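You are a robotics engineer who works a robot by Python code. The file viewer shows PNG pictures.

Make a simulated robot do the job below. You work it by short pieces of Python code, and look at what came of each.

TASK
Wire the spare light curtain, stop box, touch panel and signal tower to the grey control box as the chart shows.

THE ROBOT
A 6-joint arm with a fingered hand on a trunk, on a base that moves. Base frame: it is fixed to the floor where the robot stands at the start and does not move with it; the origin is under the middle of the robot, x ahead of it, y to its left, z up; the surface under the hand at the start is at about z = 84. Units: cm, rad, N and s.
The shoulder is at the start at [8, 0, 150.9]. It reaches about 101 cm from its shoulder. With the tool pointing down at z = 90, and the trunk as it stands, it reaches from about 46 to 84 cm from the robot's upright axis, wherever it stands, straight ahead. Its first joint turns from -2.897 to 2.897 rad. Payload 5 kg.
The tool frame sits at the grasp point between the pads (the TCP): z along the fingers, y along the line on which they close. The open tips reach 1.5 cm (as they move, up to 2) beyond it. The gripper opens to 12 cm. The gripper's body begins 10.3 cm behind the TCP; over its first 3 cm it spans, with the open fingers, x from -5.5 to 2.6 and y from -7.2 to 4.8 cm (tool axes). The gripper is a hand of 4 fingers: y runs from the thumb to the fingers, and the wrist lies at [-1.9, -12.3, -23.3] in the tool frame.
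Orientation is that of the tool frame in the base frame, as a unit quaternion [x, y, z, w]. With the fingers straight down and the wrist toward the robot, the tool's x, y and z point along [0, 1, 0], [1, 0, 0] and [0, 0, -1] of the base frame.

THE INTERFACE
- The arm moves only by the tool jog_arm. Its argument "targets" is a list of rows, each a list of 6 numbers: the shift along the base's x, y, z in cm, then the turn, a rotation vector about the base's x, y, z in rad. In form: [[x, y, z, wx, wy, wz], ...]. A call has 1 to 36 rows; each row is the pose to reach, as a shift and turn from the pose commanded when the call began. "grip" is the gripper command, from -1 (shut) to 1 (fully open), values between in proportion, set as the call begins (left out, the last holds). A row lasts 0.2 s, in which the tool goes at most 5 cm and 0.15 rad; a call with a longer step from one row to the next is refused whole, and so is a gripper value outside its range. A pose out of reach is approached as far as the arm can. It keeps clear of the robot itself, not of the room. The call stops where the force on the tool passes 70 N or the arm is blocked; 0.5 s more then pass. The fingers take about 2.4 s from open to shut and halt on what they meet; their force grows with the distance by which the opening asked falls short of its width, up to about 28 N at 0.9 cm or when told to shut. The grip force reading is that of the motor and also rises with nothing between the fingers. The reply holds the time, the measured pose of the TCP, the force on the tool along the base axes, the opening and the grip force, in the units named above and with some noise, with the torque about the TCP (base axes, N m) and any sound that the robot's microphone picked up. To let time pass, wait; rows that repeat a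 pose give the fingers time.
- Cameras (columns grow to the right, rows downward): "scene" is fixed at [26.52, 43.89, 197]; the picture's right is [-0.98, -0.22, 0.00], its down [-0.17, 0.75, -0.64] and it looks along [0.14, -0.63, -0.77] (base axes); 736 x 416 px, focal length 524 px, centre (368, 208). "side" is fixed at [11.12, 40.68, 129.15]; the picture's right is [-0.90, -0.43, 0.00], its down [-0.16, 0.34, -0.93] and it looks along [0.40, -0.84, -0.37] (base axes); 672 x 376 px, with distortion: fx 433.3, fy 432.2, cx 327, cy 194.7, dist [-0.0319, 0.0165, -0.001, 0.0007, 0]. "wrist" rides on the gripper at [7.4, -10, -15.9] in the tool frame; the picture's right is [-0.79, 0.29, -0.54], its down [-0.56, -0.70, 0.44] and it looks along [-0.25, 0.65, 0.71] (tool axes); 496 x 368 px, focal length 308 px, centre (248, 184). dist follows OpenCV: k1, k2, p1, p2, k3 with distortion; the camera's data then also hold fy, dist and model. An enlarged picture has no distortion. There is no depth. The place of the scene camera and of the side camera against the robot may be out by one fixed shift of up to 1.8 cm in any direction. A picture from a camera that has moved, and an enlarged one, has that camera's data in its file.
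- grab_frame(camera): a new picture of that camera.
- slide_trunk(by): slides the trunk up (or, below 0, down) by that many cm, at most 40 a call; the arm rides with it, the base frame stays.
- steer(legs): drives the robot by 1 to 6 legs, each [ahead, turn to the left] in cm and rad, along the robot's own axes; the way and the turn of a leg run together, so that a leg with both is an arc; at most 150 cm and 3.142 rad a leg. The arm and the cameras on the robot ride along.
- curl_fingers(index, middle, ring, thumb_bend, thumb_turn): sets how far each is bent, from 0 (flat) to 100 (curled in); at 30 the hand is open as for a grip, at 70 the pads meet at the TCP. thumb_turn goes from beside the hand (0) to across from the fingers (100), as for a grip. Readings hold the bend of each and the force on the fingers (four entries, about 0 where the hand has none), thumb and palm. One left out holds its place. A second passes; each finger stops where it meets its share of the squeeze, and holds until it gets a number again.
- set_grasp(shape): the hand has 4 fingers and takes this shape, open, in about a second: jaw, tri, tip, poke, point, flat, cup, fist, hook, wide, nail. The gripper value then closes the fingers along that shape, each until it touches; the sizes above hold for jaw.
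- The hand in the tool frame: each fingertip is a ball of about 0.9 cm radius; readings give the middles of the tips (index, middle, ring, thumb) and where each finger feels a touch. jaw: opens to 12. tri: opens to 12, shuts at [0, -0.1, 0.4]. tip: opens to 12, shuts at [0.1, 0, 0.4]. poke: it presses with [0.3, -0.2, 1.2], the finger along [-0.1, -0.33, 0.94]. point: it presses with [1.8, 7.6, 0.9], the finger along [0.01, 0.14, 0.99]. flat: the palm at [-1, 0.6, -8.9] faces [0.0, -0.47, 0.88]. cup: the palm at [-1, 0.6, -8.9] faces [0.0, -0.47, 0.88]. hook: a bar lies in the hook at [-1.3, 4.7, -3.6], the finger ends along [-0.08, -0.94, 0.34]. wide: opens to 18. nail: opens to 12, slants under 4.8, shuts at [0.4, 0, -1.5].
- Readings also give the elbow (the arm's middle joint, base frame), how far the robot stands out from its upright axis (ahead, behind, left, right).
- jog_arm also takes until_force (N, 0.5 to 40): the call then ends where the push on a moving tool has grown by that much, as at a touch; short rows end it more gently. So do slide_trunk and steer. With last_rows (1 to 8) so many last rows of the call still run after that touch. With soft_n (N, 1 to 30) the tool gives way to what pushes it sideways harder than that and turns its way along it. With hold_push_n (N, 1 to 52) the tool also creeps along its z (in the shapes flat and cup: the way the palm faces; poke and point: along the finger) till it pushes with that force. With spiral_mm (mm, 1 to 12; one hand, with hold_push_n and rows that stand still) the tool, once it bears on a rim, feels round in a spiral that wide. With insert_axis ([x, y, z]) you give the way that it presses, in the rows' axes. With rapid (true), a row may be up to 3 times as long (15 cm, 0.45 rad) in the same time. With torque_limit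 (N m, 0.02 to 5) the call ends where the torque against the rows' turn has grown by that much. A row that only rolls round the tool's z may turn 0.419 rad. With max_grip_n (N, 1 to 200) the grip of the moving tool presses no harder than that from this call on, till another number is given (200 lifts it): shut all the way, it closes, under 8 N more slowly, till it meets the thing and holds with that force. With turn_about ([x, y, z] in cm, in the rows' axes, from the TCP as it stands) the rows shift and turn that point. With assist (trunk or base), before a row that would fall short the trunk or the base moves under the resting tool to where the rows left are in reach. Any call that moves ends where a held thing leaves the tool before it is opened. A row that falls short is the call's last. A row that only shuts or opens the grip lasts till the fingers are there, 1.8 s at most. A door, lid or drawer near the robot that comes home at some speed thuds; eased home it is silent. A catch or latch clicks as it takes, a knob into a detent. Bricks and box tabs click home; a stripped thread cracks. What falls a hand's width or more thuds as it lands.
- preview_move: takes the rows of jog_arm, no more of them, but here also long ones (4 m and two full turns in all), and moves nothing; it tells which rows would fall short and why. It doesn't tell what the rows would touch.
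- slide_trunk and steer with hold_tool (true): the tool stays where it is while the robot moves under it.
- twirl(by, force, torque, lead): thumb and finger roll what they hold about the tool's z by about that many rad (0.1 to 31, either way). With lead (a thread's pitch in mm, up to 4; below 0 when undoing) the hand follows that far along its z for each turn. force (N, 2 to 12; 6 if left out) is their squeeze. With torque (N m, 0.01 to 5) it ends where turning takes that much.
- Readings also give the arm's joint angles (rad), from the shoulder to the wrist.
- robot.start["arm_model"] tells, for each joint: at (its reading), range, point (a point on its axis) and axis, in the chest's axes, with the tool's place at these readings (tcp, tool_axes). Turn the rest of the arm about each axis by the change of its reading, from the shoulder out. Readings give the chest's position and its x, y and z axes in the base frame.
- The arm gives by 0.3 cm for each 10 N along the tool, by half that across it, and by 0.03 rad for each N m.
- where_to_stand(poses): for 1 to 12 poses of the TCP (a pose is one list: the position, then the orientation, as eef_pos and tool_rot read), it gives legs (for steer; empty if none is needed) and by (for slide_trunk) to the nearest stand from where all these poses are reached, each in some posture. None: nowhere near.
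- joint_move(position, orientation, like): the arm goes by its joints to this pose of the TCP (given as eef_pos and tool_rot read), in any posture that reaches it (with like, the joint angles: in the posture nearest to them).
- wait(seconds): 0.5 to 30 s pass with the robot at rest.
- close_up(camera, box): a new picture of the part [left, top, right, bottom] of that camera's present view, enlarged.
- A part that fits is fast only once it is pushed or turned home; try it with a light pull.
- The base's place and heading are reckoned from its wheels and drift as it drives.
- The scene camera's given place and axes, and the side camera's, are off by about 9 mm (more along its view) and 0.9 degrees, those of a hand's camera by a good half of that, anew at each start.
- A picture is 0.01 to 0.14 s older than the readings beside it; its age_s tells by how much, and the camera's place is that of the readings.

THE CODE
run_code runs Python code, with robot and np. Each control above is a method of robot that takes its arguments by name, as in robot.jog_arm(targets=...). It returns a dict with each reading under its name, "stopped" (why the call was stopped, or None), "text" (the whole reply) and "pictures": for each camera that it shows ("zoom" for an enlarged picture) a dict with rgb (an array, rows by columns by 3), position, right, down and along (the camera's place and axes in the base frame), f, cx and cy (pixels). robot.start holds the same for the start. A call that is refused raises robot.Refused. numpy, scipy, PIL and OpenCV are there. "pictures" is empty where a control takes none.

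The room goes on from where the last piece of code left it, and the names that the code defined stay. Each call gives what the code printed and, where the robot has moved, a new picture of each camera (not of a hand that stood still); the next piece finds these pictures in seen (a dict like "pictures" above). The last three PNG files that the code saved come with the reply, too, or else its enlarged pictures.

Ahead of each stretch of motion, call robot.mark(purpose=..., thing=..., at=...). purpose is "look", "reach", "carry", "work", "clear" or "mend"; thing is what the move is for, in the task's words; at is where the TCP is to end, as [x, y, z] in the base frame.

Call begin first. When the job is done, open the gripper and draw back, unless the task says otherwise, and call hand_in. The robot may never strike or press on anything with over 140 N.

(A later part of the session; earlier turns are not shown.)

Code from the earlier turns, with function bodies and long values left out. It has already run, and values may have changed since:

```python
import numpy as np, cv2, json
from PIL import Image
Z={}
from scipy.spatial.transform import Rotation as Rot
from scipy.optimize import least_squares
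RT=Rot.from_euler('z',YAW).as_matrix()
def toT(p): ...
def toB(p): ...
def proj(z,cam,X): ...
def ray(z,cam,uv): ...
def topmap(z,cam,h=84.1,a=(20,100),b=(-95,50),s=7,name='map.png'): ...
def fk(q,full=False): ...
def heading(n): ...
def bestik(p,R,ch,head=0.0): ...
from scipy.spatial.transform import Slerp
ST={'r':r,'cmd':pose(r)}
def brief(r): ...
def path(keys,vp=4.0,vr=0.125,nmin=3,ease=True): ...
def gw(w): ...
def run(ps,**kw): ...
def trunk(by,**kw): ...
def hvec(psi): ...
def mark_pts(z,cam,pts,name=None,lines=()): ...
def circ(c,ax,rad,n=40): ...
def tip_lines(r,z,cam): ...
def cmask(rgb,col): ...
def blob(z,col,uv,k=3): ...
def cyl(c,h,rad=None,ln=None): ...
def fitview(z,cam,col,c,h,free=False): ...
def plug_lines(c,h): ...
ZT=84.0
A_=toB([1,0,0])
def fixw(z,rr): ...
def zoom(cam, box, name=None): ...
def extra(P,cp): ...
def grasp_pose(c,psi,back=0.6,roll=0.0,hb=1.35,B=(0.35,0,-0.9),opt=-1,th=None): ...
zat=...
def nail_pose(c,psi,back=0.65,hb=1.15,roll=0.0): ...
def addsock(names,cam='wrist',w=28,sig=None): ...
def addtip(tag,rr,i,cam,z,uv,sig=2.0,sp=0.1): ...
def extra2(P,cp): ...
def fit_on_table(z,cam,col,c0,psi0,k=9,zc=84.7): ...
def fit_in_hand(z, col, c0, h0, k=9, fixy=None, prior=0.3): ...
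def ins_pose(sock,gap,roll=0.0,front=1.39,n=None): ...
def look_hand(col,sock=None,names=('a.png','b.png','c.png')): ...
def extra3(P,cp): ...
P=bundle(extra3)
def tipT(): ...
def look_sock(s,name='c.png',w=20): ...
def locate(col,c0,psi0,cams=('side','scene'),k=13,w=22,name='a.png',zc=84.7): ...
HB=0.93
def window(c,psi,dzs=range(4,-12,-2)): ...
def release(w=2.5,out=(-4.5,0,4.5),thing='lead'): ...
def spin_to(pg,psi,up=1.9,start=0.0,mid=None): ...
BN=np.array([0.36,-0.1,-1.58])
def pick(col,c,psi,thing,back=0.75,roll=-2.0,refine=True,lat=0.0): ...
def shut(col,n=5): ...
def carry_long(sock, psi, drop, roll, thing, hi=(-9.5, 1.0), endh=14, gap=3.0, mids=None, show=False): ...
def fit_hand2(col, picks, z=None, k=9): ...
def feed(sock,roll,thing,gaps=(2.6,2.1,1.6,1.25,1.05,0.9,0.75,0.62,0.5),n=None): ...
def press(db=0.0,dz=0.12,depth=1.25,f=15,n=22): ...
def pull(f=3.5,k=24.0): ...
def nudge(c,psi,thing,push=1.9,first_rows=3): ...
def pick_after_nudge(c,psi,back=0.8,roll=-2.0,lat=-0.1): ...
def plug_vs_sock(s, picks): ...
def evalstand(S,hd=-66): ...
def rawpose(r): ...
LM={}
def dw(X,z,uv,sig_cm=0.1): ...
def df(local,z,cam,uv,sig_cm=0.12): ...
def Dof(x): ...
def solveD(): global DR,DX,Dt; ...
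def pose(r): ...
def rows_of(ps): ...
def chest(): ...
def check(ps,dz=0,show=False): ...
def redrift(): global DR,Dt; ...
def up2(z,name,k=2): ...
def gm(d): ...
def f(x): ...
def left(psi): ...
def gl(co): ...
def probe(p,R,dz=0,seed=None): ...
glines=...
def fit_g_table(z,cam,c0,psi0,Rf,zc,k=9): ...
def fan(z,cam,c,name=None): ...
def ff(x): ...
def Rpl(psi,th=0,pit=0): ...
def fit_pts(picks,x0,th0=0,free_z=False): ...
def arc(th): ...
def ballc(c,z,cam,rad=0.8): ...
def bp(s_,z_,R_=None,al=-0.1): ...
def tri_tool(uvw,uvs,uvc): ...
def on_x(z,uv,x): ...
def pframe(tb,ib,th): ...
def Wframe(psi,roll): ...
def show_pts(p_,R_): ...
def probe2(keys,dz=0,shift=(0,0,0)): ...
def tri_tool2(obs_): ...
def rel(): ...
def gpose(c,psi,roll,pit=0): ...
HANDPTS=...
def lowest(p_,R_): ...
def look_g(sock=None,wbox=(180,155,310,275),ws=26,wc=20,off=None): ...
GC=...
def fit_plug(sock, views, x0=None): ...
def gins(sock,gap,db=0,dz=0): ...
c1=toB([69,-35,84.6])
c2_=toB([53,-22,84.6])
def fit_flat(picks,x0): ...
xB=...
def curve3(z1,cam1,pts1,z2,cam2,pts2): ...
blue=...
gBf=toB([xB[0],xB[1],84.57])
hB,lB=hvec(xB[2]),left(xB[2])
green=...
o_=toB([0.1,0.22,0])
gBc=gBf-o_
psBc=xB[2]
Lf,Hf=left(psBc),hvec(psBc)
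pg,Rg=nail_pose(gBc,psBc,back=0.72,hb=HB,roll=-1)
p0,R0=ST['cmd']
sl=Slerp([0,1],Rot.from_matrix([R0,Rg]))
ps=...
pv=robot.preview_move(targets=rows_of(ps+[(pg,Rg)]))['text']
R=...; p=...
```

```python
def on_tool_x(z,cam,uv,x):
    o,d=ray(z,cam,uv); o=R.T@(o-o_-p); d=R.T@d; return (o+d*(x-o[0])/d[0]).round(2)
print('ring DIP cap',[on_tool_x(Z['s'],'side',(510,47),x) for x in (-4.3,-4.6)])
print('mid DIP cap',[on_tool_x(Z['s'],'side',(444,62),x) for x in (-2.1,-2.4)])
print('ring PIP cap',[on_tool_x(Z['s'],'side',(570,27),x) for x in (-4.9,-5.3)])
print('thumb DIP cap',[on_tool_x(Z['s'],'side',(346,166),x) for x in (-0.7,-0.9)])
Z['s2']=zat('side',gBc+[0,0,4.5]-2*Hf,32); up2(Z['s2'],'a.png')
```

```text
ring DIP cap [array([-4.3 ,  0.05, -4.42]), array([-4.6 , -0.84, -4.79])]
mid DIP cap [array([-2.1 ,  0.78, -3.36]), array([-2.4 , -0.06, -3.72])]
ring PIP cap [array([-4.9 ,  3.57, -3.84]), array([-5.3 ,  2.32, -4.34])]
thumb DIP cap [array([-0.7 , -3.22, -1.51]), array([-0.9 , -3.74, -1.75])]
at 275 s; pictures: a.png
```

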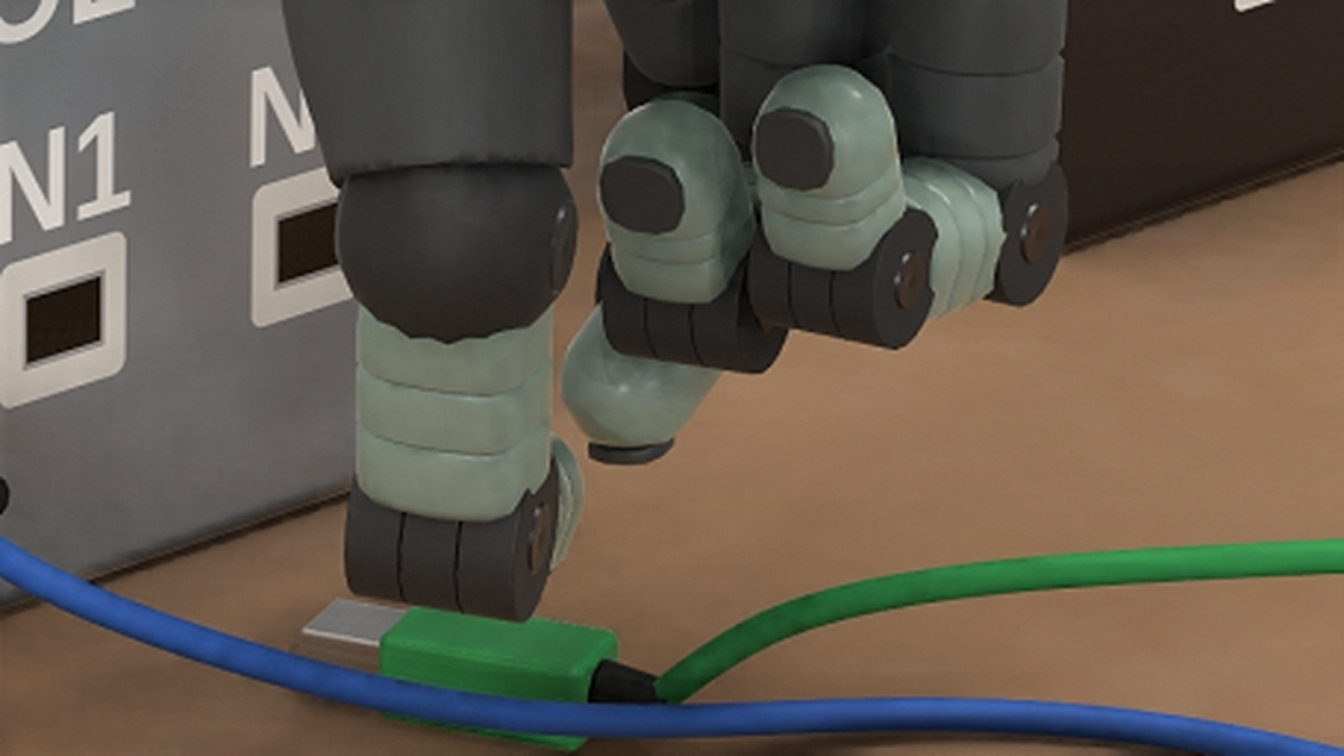

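```python
pg,Rg=grasp_pose(gBc,psBc,back=0.62,roll=-0.5,hb=HB,B=BN,opt=1,th=4)
robot.mark(purpose='reach',thing='green lead',at=pg.tolist())
p0,R0=ST['cmd']; Rm_=Slerp([0,1],Rot.from_matrix([R0,Rg]))(0.5).as_matrix()
r=run([(pg+[0,0,2.3],Rm_)]+[(pg+[0,0,d],Rg) for d in (1.6,1.0,0.6,0.3,0.12,0.0,-0.12,-0.24,-0.36)],until_force=3.0); print(r.get('touch'))
p,R=pose(r); ft=np.array(r['fingertips']); ib,tb=p+R@ft[0],p+R@ft[3]; rel()
def touches():
    for i in range(4):
        if r.get('touch') and r['touch'][i]: tp=p+R@np.array(r['touch'][i]); print(i,'touch left %.2f along %.2f z %.2f'%((tp-gBc)@Lf,(tp-gBc)@Hf,tp[2]-ZT))
touches()
Z['w']=zoom('wrist',[170,170,320,300],'a.png'); Z['s']=zat('side',gBc+[0,0,1],32,'b.png'); Z['c']=zat('scene',gBc+[0,0,1],28,'c.png')
```

```text
t 277.1 stop stopped in row 9: the force on the tool changed by as much as was asked; the commanded pose now lies on the row's line, as far along as the tool got | T [ 69.27 -34.25  83.4 ] F(T) [ 0.99 -0.98  2.3 ] M(T) [0.06 0.03 0.  ] w 2.66 gf 0.1
   tips [0.39, 2.18, -1.5] [0.35, -2.24, -1.61] ff [0.0, 0.0, 0.0, 0.0, 0.0, 0.1] q [-1.248, 0.232, 0.0, 1.491, -0.607, -1.464, 1.279] chest z 144.0 sound None
None
thumb left 2.26 along -0.65 z 1.01 | index left -2.17 along -0.59 z 0.94
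at 277 s; pictures: scene, wrist, side, a.png, b.png, c.png
```

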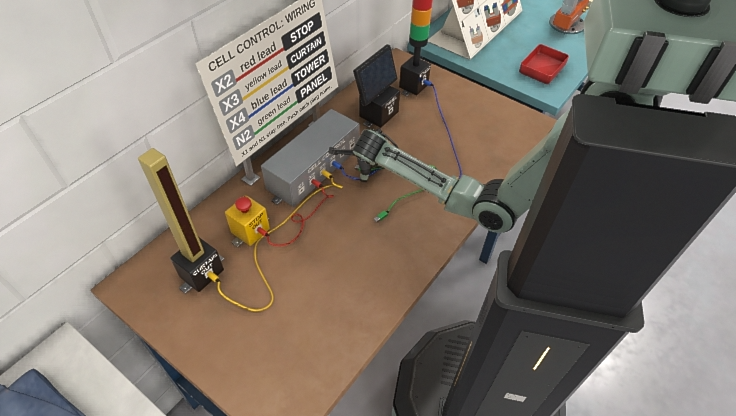

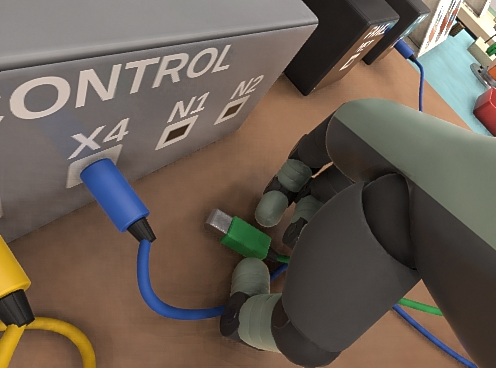

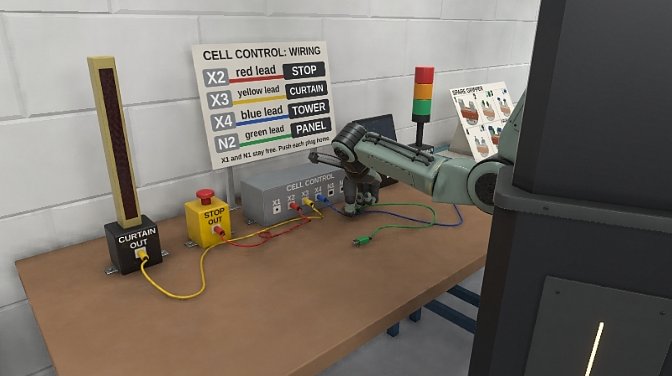

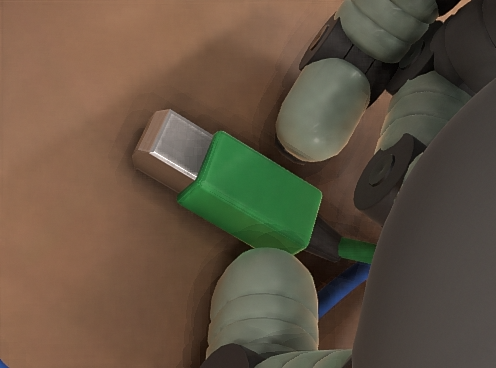

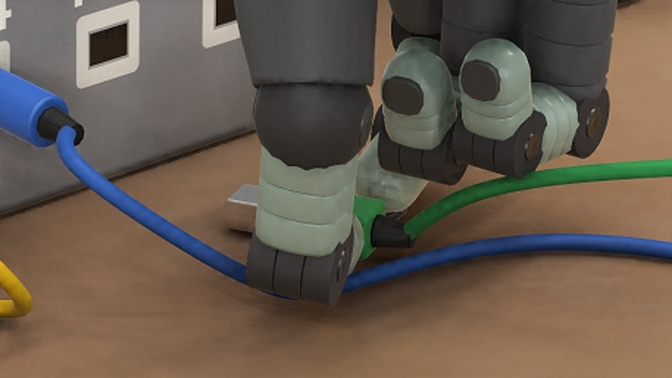

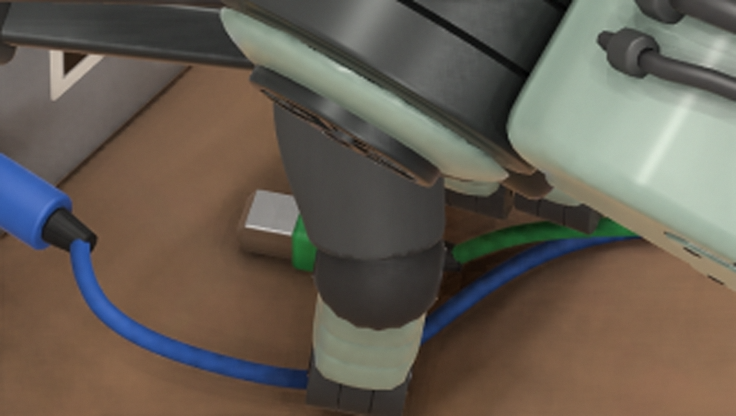

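```python
p0,R0=ST['cmd']
r=run([(p0,R0)]*3,grip=-1,max_grip_n=5,hold_push_n=3); print(r.get('touch'))
p,R=pose(r); ft=np.array(r['fingertips']); ib,tb=p+R@ft[0],p+R@ft[3]; rel(); touches()
Z['w']=zoom('wrist',[185,190,295,272]); up2(Z['w'],'a.png',2.5); Z['s']=zat('side',gBc+[0,0,1],26,'b.png'); Z['c']=zat('scene',gBc+[0,0,1],22,'c.png')
```

```text
t 278.8 stop None | T [ 69.26 -34.21  83.35] F(T) [-0.79  1.29  3.2 ] M(T) [0.05 0.06 0.01] w 0.97 gf 4.8
   tips [0.54, 1.15, -1.57] [0.29, -1.74, -1.76] ff [4.3, 0.1, 0.1, 0.0, 4.2, 0.1] q [-1.25, 0.232, 0.0, 1.489, -0.609, -1.464, 1.281] chest z 144.0 sound None
[[0.41, 0.55, -1.34], None, None, [0.3, -1.06, -1.61]]
thumb left 1.80 along -0.71 z 1.10 | index left -1.09 along -0.44 z 0.96
0 touch left -0.49 along -0.56 z 0.72
3 touch left 1.12 along -0.69 z 0.96
at 279 s; pictures: scene, wrist, side, a.png, b.png, c.png
```

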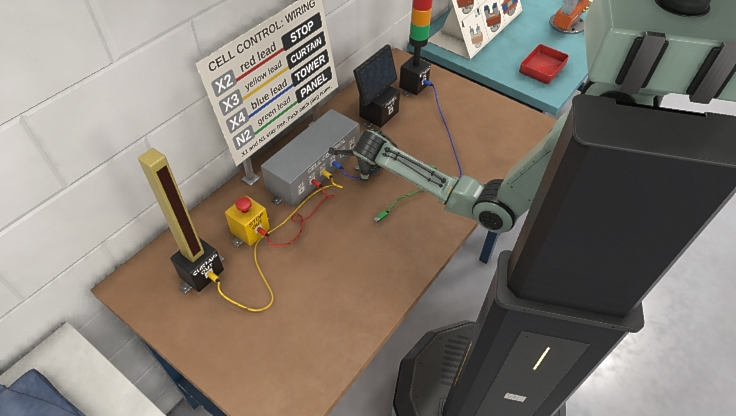

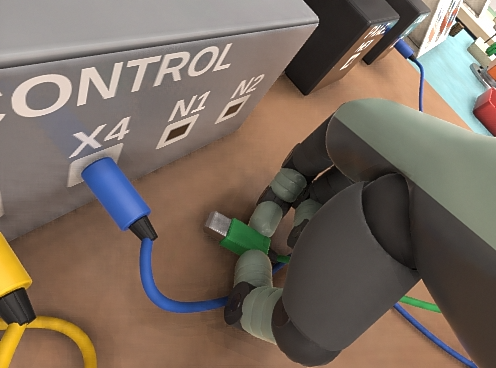

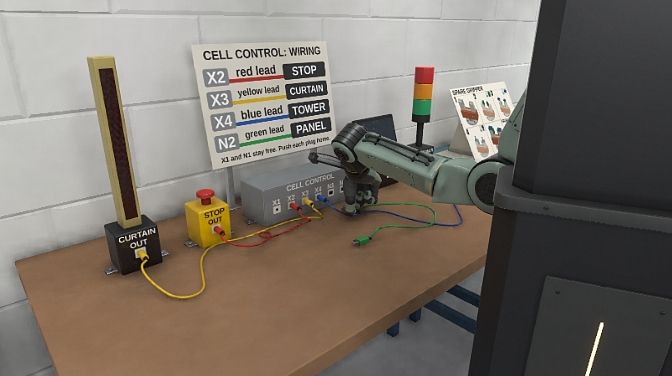

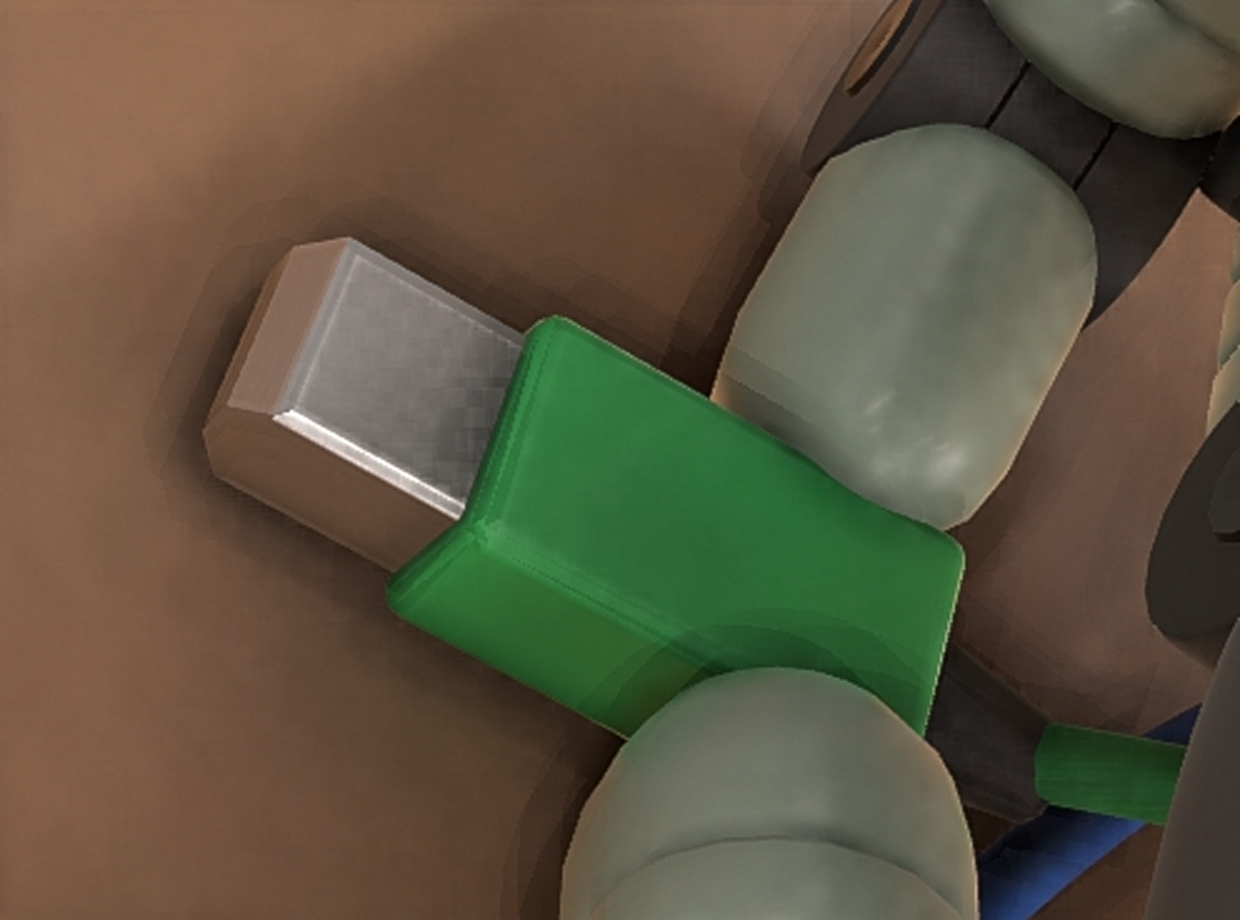

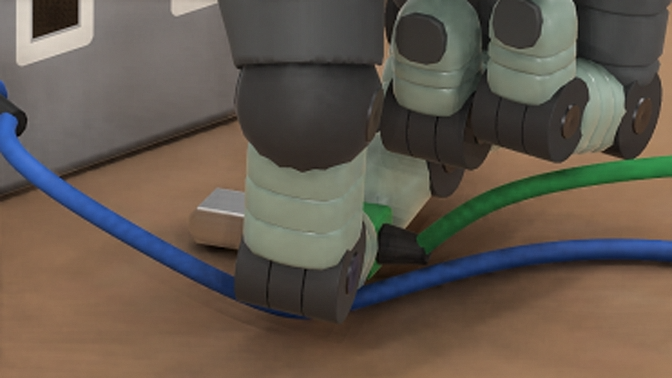

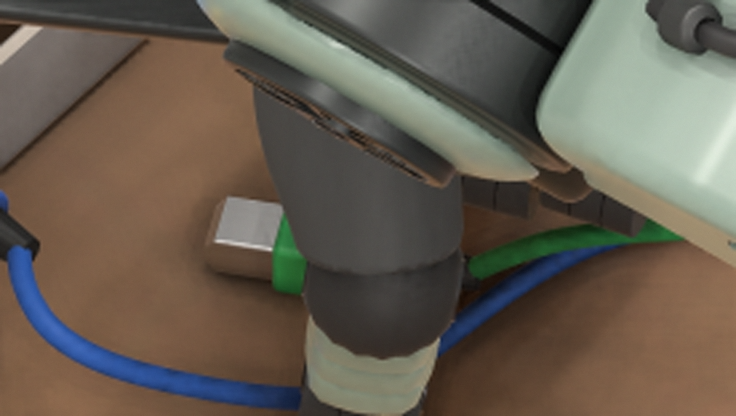

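```python
def fit_wrist(z,k,pp_,c0,Rm0,wpos=0.3,wrot=0.5,wz=None):
    def f(x):
        c=c0+x[:3]; Rm=Rot.from_rotvec(x[3:6]).as_matrix()@Rm0; sc=z['f']/np.linalg.norm(c-z['position'])
        return np.r_[np.concatenate([(proj(z,'wrist',c+Rm@np.array(GC[n]))[0]-np.array(uv)/k)/sc for n,uv in pp_.items()]),x[:2]*wpos*0.1,x[2]*(wpos if wz is None else wz),x[3:6]*wrot]
    s=least_squares(f,np.zeros(6)); c=c0+s.x[:3]; Rm=Rot.from_rotvec(s.x[3:6]).as_matrix()@Rm0
    print('shift',toT(s.x[:3]),'turn (own axes)',np.degrees(Rm0.T@s.x[3:6]).round(1),'res',np.abs(s.fun).mean().round(3)); return c,Rm
WP0=dict(bTL=(272,415),bTR=(350,237),bBL=(214,472),tTL=(226,404),tTR=(293,247),FTL=(476,535),FTR=(548,312),FBL=(384,602),RTR=(968,545))
c,Rm=fit_wrist(Z['w'],2.5,WP0,gBc+0.3*Lf+[0,0,0.03],Rpl(psBc,90),wz=2)
GH={'c':R.T@(c-p),'R':R.T@Rm}; print(GH)
p0,R0=ST['cmd']; fin=gins('N2',-1.39)
ps=path([(p0+[0,0,1.6],R0),gpose(toB([70.6,-34.8,87.9]),14,90),gins('N2',2.0,0,0.15),gins('N2',1.0)],vp=1.0,vr=0.07); check(ps+[fin]); show_pts(*fin)
robot.mark(purpose='carry',thing='green lead',at=fin[0].tolist())
r=run(ps); print(r.get('touch'))
p,R=pose(r); c=p+R@GH['c']; print('model tip-socket',toT(c+R@GH['R']@[2.78,0,0]-P['N2']))
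Z['s']=zat('side',P['N2']-2.0*A_,16); Z['c']=zat('scene',P['N2']-2.0*A_,13); Z['w']=zoom('wrist',[170,175,290,265])
up2(Z['w'],'a.png',2.5); up2(Z['s'],'b.png'); up2(Z['c'],'c.png')
```

```text
shift [ 0.09  0.06 -0.  ] turn (own axes) [0.3 2.5 0.2] res 0.018
{'c': array([ 1.07, -0.26, -1.19]), 'R': array([[ 1.  ,  0.06,  0.04],
       [-0.04,  0.02,  1.  ],
       [ 0.06, -1.  ,  0.02]])}
rows 13 ik worst 0.01 q end [-1.23  0.52  0.    1.14 -0.67 -1.69  1.67] min [-1.26  0.23  0.    1.14 -0.67 -1.74  1.27] max [-1.23  0.52  0.    1.53 -0.61 -1.47  1.67]
     {'cam': [81.1, -26.7, 103.0], 'wrist': [71.5, -23.9, 109.8], 'MCP': [75.3, -40.1, 95.3], 'PIP': [75.0, -41.6, 91.2], 'DIP': [75.0, -40.8, 88.5], 'ringMCP': [69.3, -39.9, 95.4], 'ringPIP': [70.2, -39.7, 90.5], 'thDIP': [75.3, -35.9, 89.2], 'thMCP': [75.2, -33.8, 92.1], 'thBase': [74.4, -32.5, 97.8]}
t 281.5 stop None | T [ 72.   -36.98  86.7 ] F(T) [-0.68  0.79 -0.5 ] M(T) [ 0.01 -0.02 -0.01] w 0.84 gf 5.3
   tips [0.52, 1.17, -1.44] [0.29, -1.75, -1.6] ff [4.5, 0.1, 0.0, 0.0, 4.4, 0.0] q [-1.236, 0.449, 0.0, 1.26, -0.674, -1.724, 1.642] chest z 143.92 sound None
[[0.53, 0.47, -1.37], None, None, [0.26, -0.94, -1.66]]
model tip-socket [-0.94 -0.25 -0.16]
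at 281 s; pictures: scene, wrist, side, a.png, b.png, c.png
```

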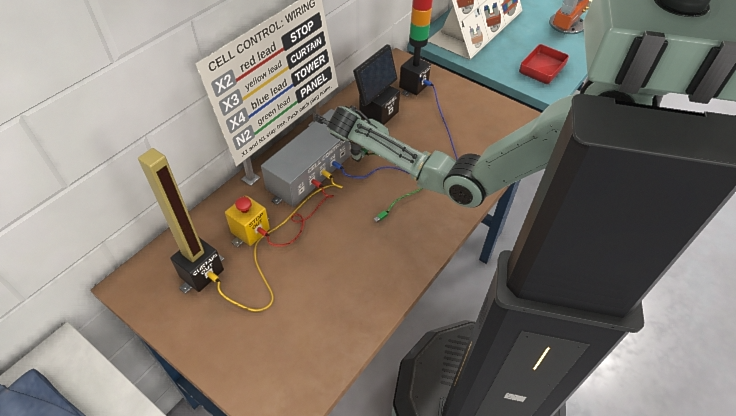

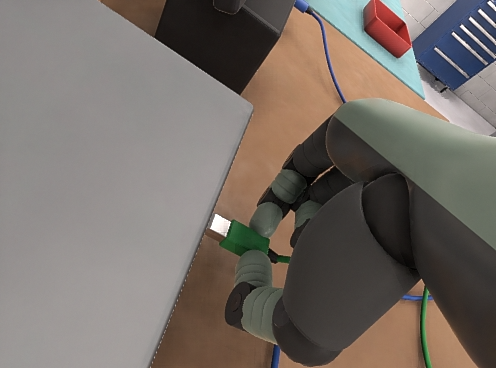

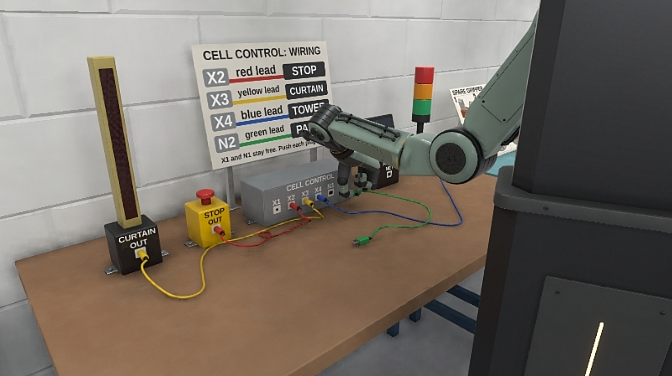

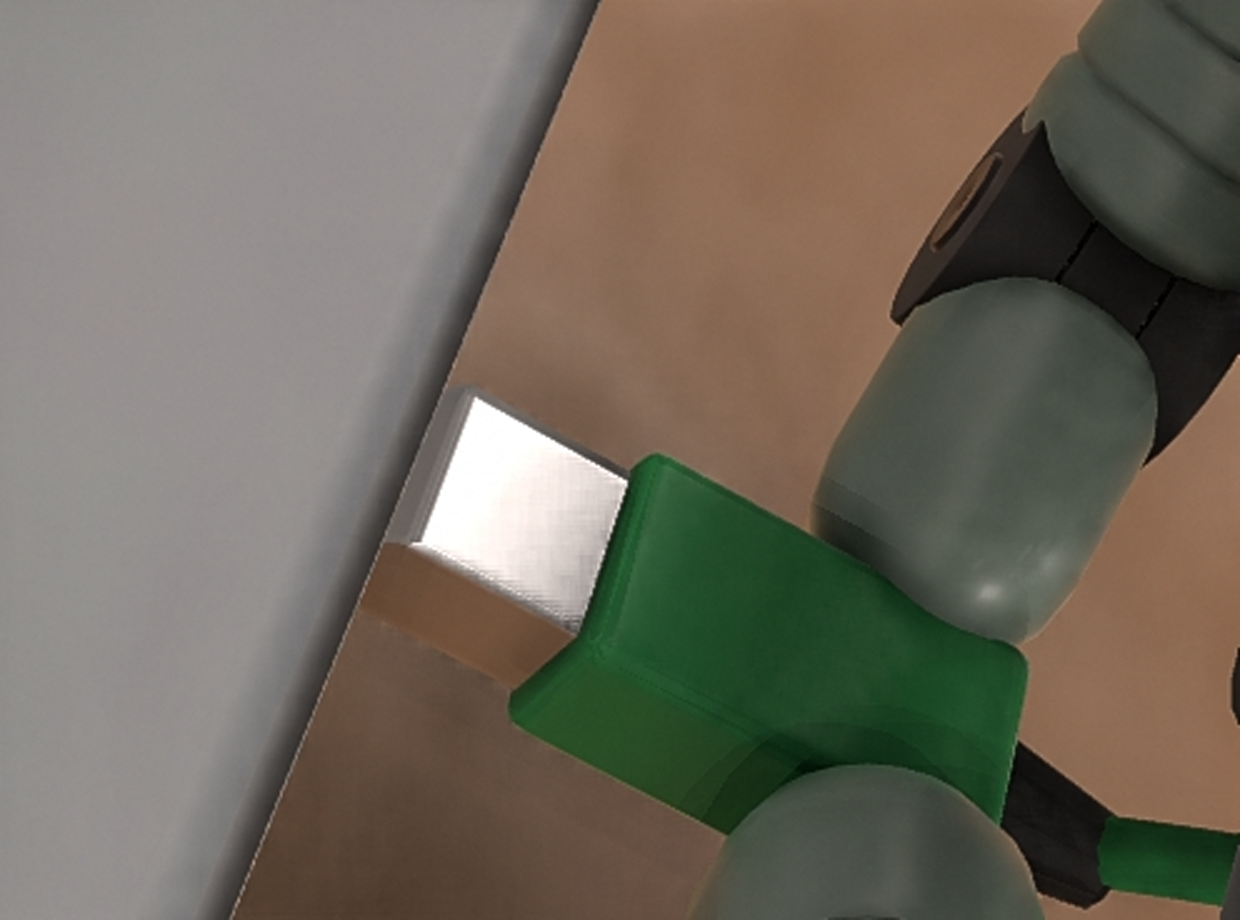

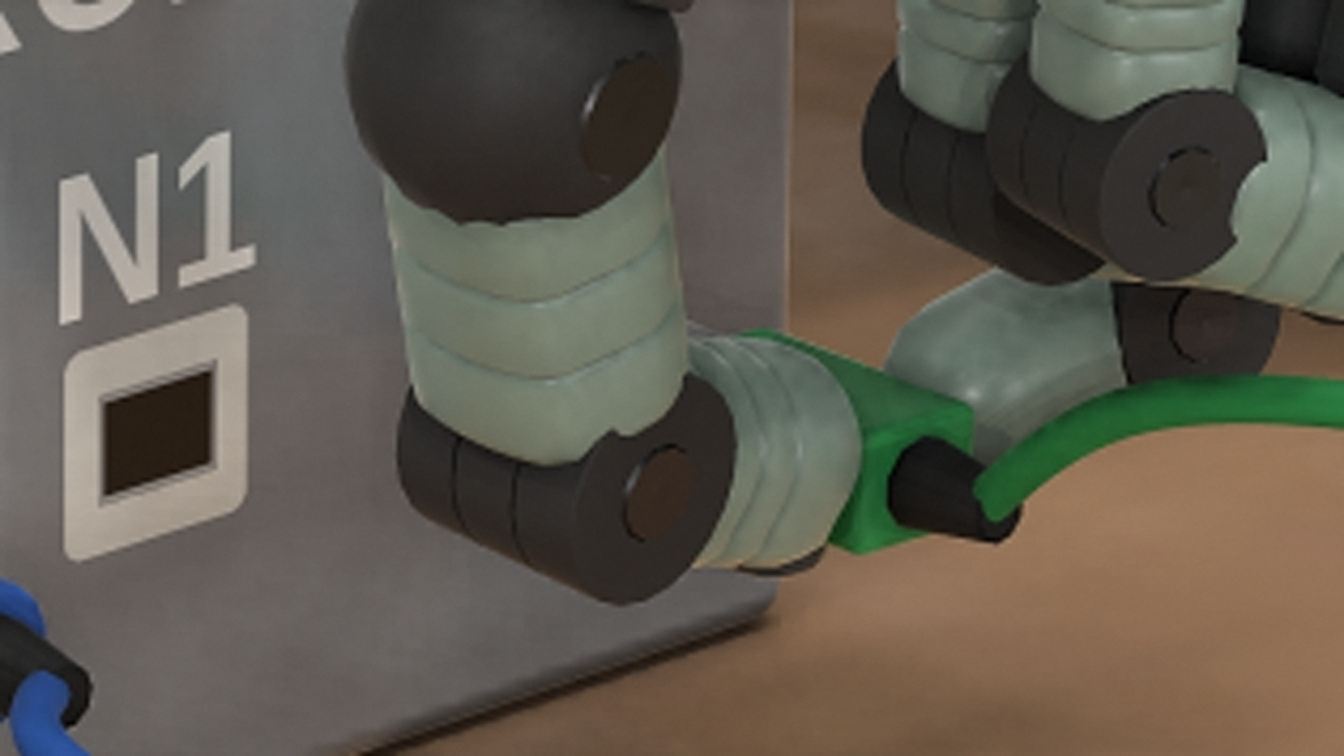

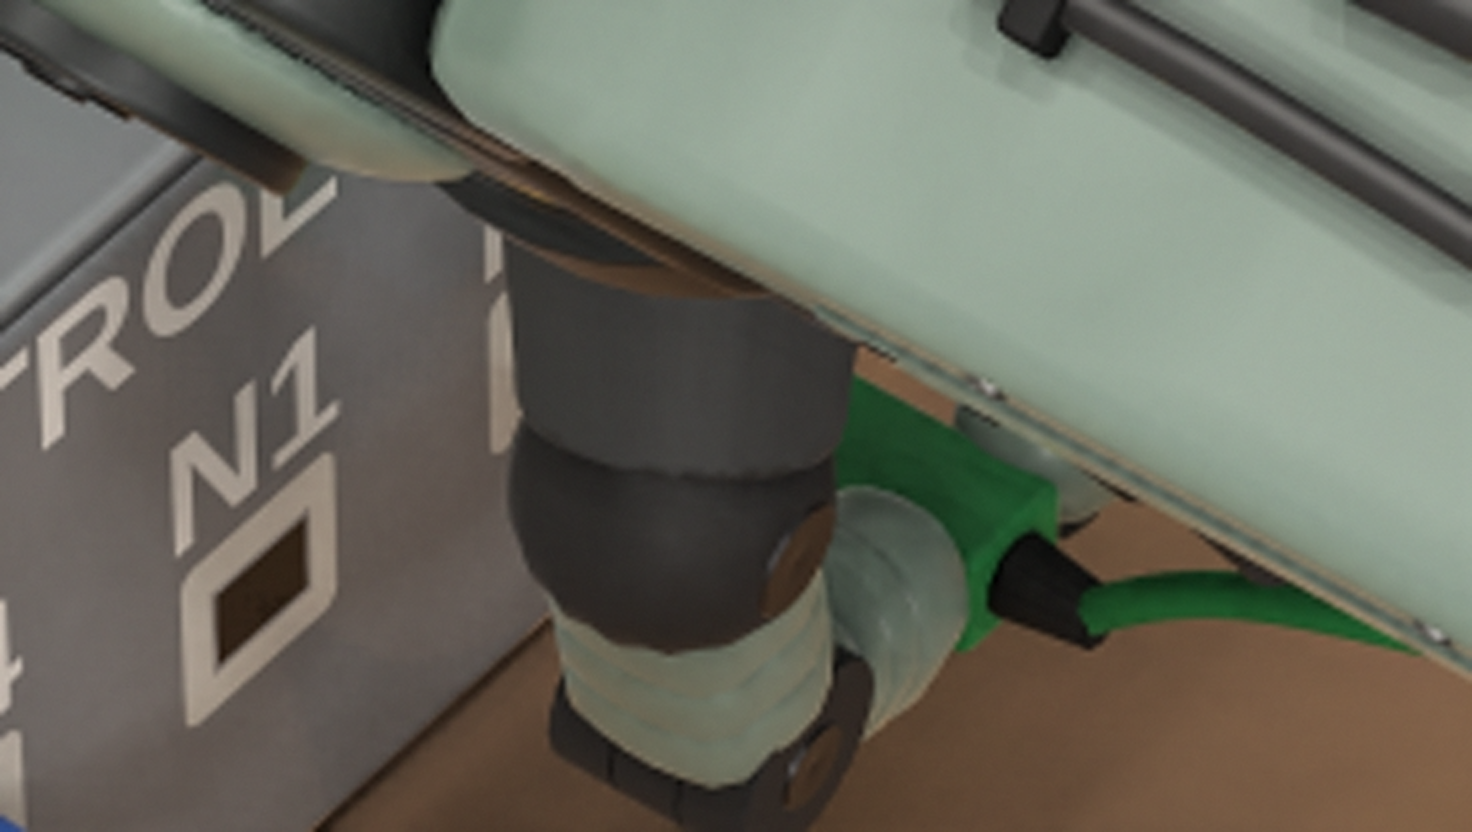

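```python
Z['w2']=zoom('wrist',[200,60,300,135]); up2(Z['w2'],'a.png',2)
mark_pts(Z['w2'],'wrist',[LM['bTFR'],P['bTFR'],LM['pTFL']],'b.png')
def fit_joint(sock,fixed,wrist,lms=(),prior=(0.1,0.22,0.0),sig=(0.15,0.2,0.07)):
    p,R=pose(ST['r']); c0=p+R@GH['c']; Rm0=R@GH['R']
    def f(x):
        c=c0+x[:3]; Rm=Rot.from_rotvec(x[3:6]).as_matrix()@Rm0; of=toB(x[6:9]); out=[]
        for z,cam,k,pp_ in fixed:
            sc=z['f']/np.linalg.norm(c-z['position'])
            for n,uv in pp_.items(): out.append((proj(z,cam,c+Rm@np.array(GC[n]))[0]-np.array(uv)/k)/sc/0.03)
        z,k,pp_=wrist; sc=z['f']/np.linalg.norm(c-z['position'])
        for n,uv in pp_.items(): out.append((proj(z,'wrist',c+Rm@np.array(GC[n])-of)[0]-np.array(uv)/k)/sc/0.03)
        for z,X,uv,sg in lms: out.append((proj(z,'wrist',X-of)[0]-uv)/(z['f']/np.linalg.norm(X-z['position']))/sg)
        out.append((x[6:9]-prior)/sig); out.append((x[:3]-of)/0.12); out.append(x[3:6]/0.06)
        return np.concatenate(out)
    s=least_squares(f,np.zeros(9)); c=c0+s.x[:3]; Rm=Rot.from_rotvec(s.x[3:6]).as_matrix()@Rm0
    cov=np.linalg.inv(s.jac.T@s.jac); err=np.degrees(toT(Rot.from_matrix(Rm@Rpl(0,90).T).as_rotvec()))
    print('hand offset',s.x[6:9].round(2),'in-hand shift',(toT(s.x[:3])-s.x[6:9]).round(2),'cost',round(s.cost,1),'sd',np.sqrt(np.diag(RT.T@cov[:3,:3]@RT)).round(2))
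    print('tip-socket',toT(c+Rm@[2.78,0,0]-P[sock]),'centre',toT(c-P[sock]),'roll,pitch,yaw err',err); return c,Rm
FX=[(Z['s'],'side',2,dict(RTR=(973,405),RBL=(858,556),FTR=(772,329),RTL=(866,434))),(Z['c'],'scene',2,dict(RTR=(1057,481),RTL=(968,562),RBL=(963,652)))]
WR=(Z['w'],2.5,dict(bTL=(410,543),bTR=(470,386),FTL=(594,662),FTR=(652,451),FBL=(508,718),RTR=(1030,650)))
c,Rm=fit_joint('N2',FX,WR)
print('cmd-actual',toT(ST['cmd'][0]-p),np.degrees(toT(Rot.from_matrix(ST['cmd'][1]@R.T).as_rotvec())))
```

```text
hand offset [-0.02  0.1   0.06] in-hand shift [-0.02  0.05 -0.05] cost 13.7 sd [0.03 0.03 0.03]
tip-socket [-0.97 -0.06 -0.15] centre [-3.75 -0.11 -0.14] roll,pitch,yaw err [2.1  0.2  0.95]
cmd-actual [-0.06  0.25  0.16] [ 0.21 -0.07  0.05]
at 281 s; pictures: a.png, b.png
```

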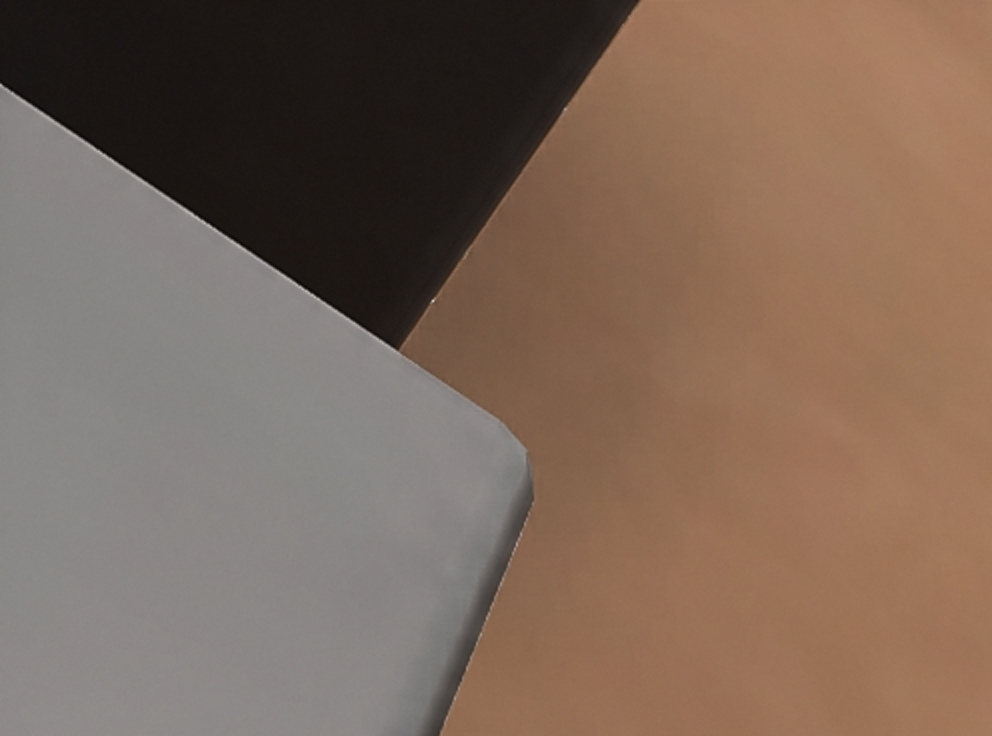

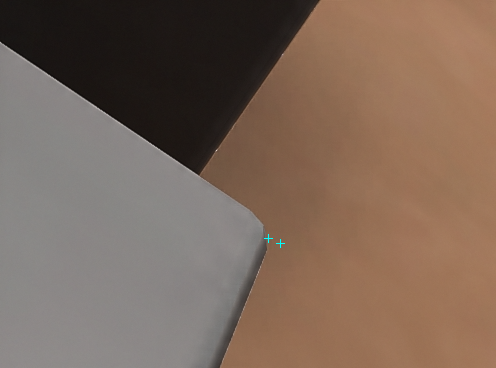

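```python
GH={'c':R.T@(c-p),'R':R.T@Rm}; print(GH)
def tipg():
    p,R=pose(ST['r']); Rm=R@GH['R']; t=toT(p+R@GH['c']+Rm@[2.78,0,0]-P[SOCK]); print('tip-socket',t,'rot err',np.degrees(toT(Rot.from_matrix(Rm@Rpl(0,90).T).as_rotvec())),'cmd-actual',toT(ST['cmd'][0]-p)); return t
SOCK='N2'
robot.mark(purpose='work',thing='green lead',at=gins('N2',-1.39)[0].tolist())
r=run([gins('N2',g_,0.14,0.05) for g_ in (0.85,0.65,0.45,0.3)],until_force=2.5); tipg()
```

```text
{'c': array([ 1.03, -0.4 , -1.21]), 'R': array([[ 1.  ,  0.07,  0.05],
       [-0.06,  0.06,  1.  ],
       [ 0.06, -1.  ,  0.06]])}
t 282.5 stop None | T [ 72.76 -36.82  86.76] F(T) [ 0.13 -0.05  0.2 ] M(T) [ 0.    0.   -0.03] w 0.84 gf 5.2
   tips [0.52, 1.17, -1.44] [0.29, -1.75, -1.6] ff [4.6, 0.1, 0.1, 0.1, 4.5, 0.0] q [-1.25, 0.475, 0.0, 1.204, -0.71, -1.717, 1.684] chest z 143.92 sound None
tip-socket [-0.22  0.09 -0.08] rot err [-0.12 -0.26  0.06] cmd-actual [-0.09  0.06  0.15]
at 283 s; pictures: scene, wrist, side
```

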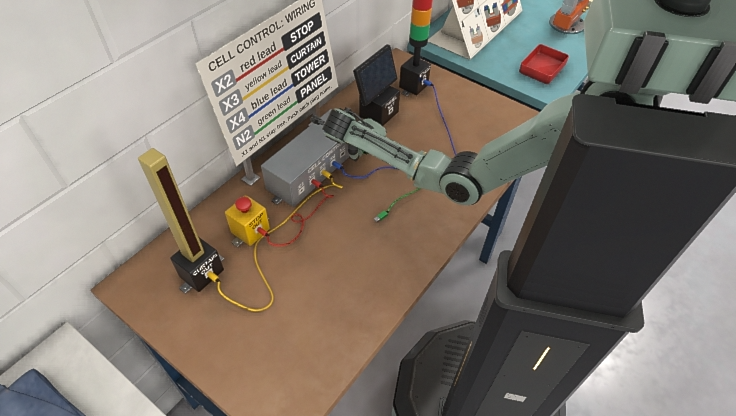

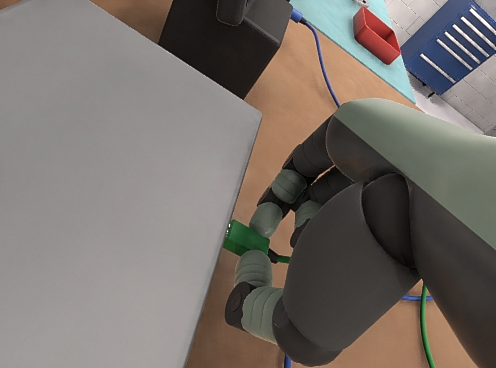

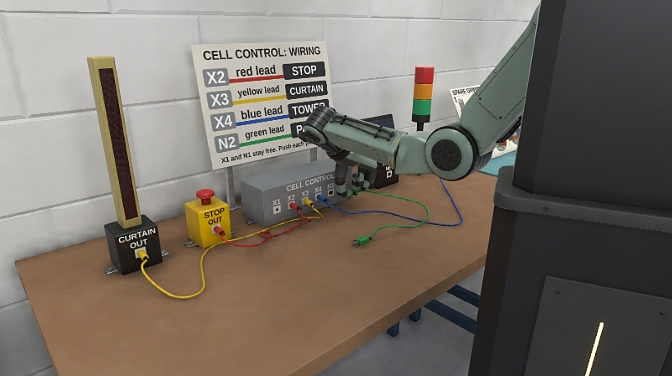

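```python
r=run([gins('N2',g_,0.07,0.12) for g_ in (0.18,0.05,-0.08,-0.22,-0.38,-0.55,-0.72,-0.9,-1.05)],until_force=3.0); tipg(); print(r.get('touch'),r.get('heard'))
Z['s']=zat('side',P['N2']-2.0*A_,16); Z['c']=zat('scene',P['N2']-2.0*A_,13); Z['w']=zoom('wrist',[170,175,290,265])
up2(Z['w'],'a.png',2.5); up2(Z['s'],'b.png'); up2(Z['c'],'c.png')
```

```text
t 284.6 stop stopped in row 8: the force on the tool changed by as much as was asked; the commanded pose now lies on the row's line, as far along as the tool got | T [ 73.55 -37.    86.97] F(T) [-1.13  0.81 -1.4 ] M(T) [ 0.01 -0.04  0.  ] w 0.83 gf 5.0
   tips [0.52, 1.17, -1.44] [0.24, -1.75, -1.69] ff [4.4, 0.1, 0.0, 0.0, 4.4, 0.0] q [-1.246, 0.499, 0.0, 1.166, -0.709, -1.703, 1.689] chest z 143.92 sound None
tip-socket [ 0.58 -0.1   0.14] rot err [-0.1  -0.38  0.06] cmd-actual [0. 0. 0.]
[[0.4, 0.45, -1.39], None, None, [0.36, -1.01, -1.56]] None
at 285 s; pictures: scene, wrist, side, a.png, b.png, c.png
```

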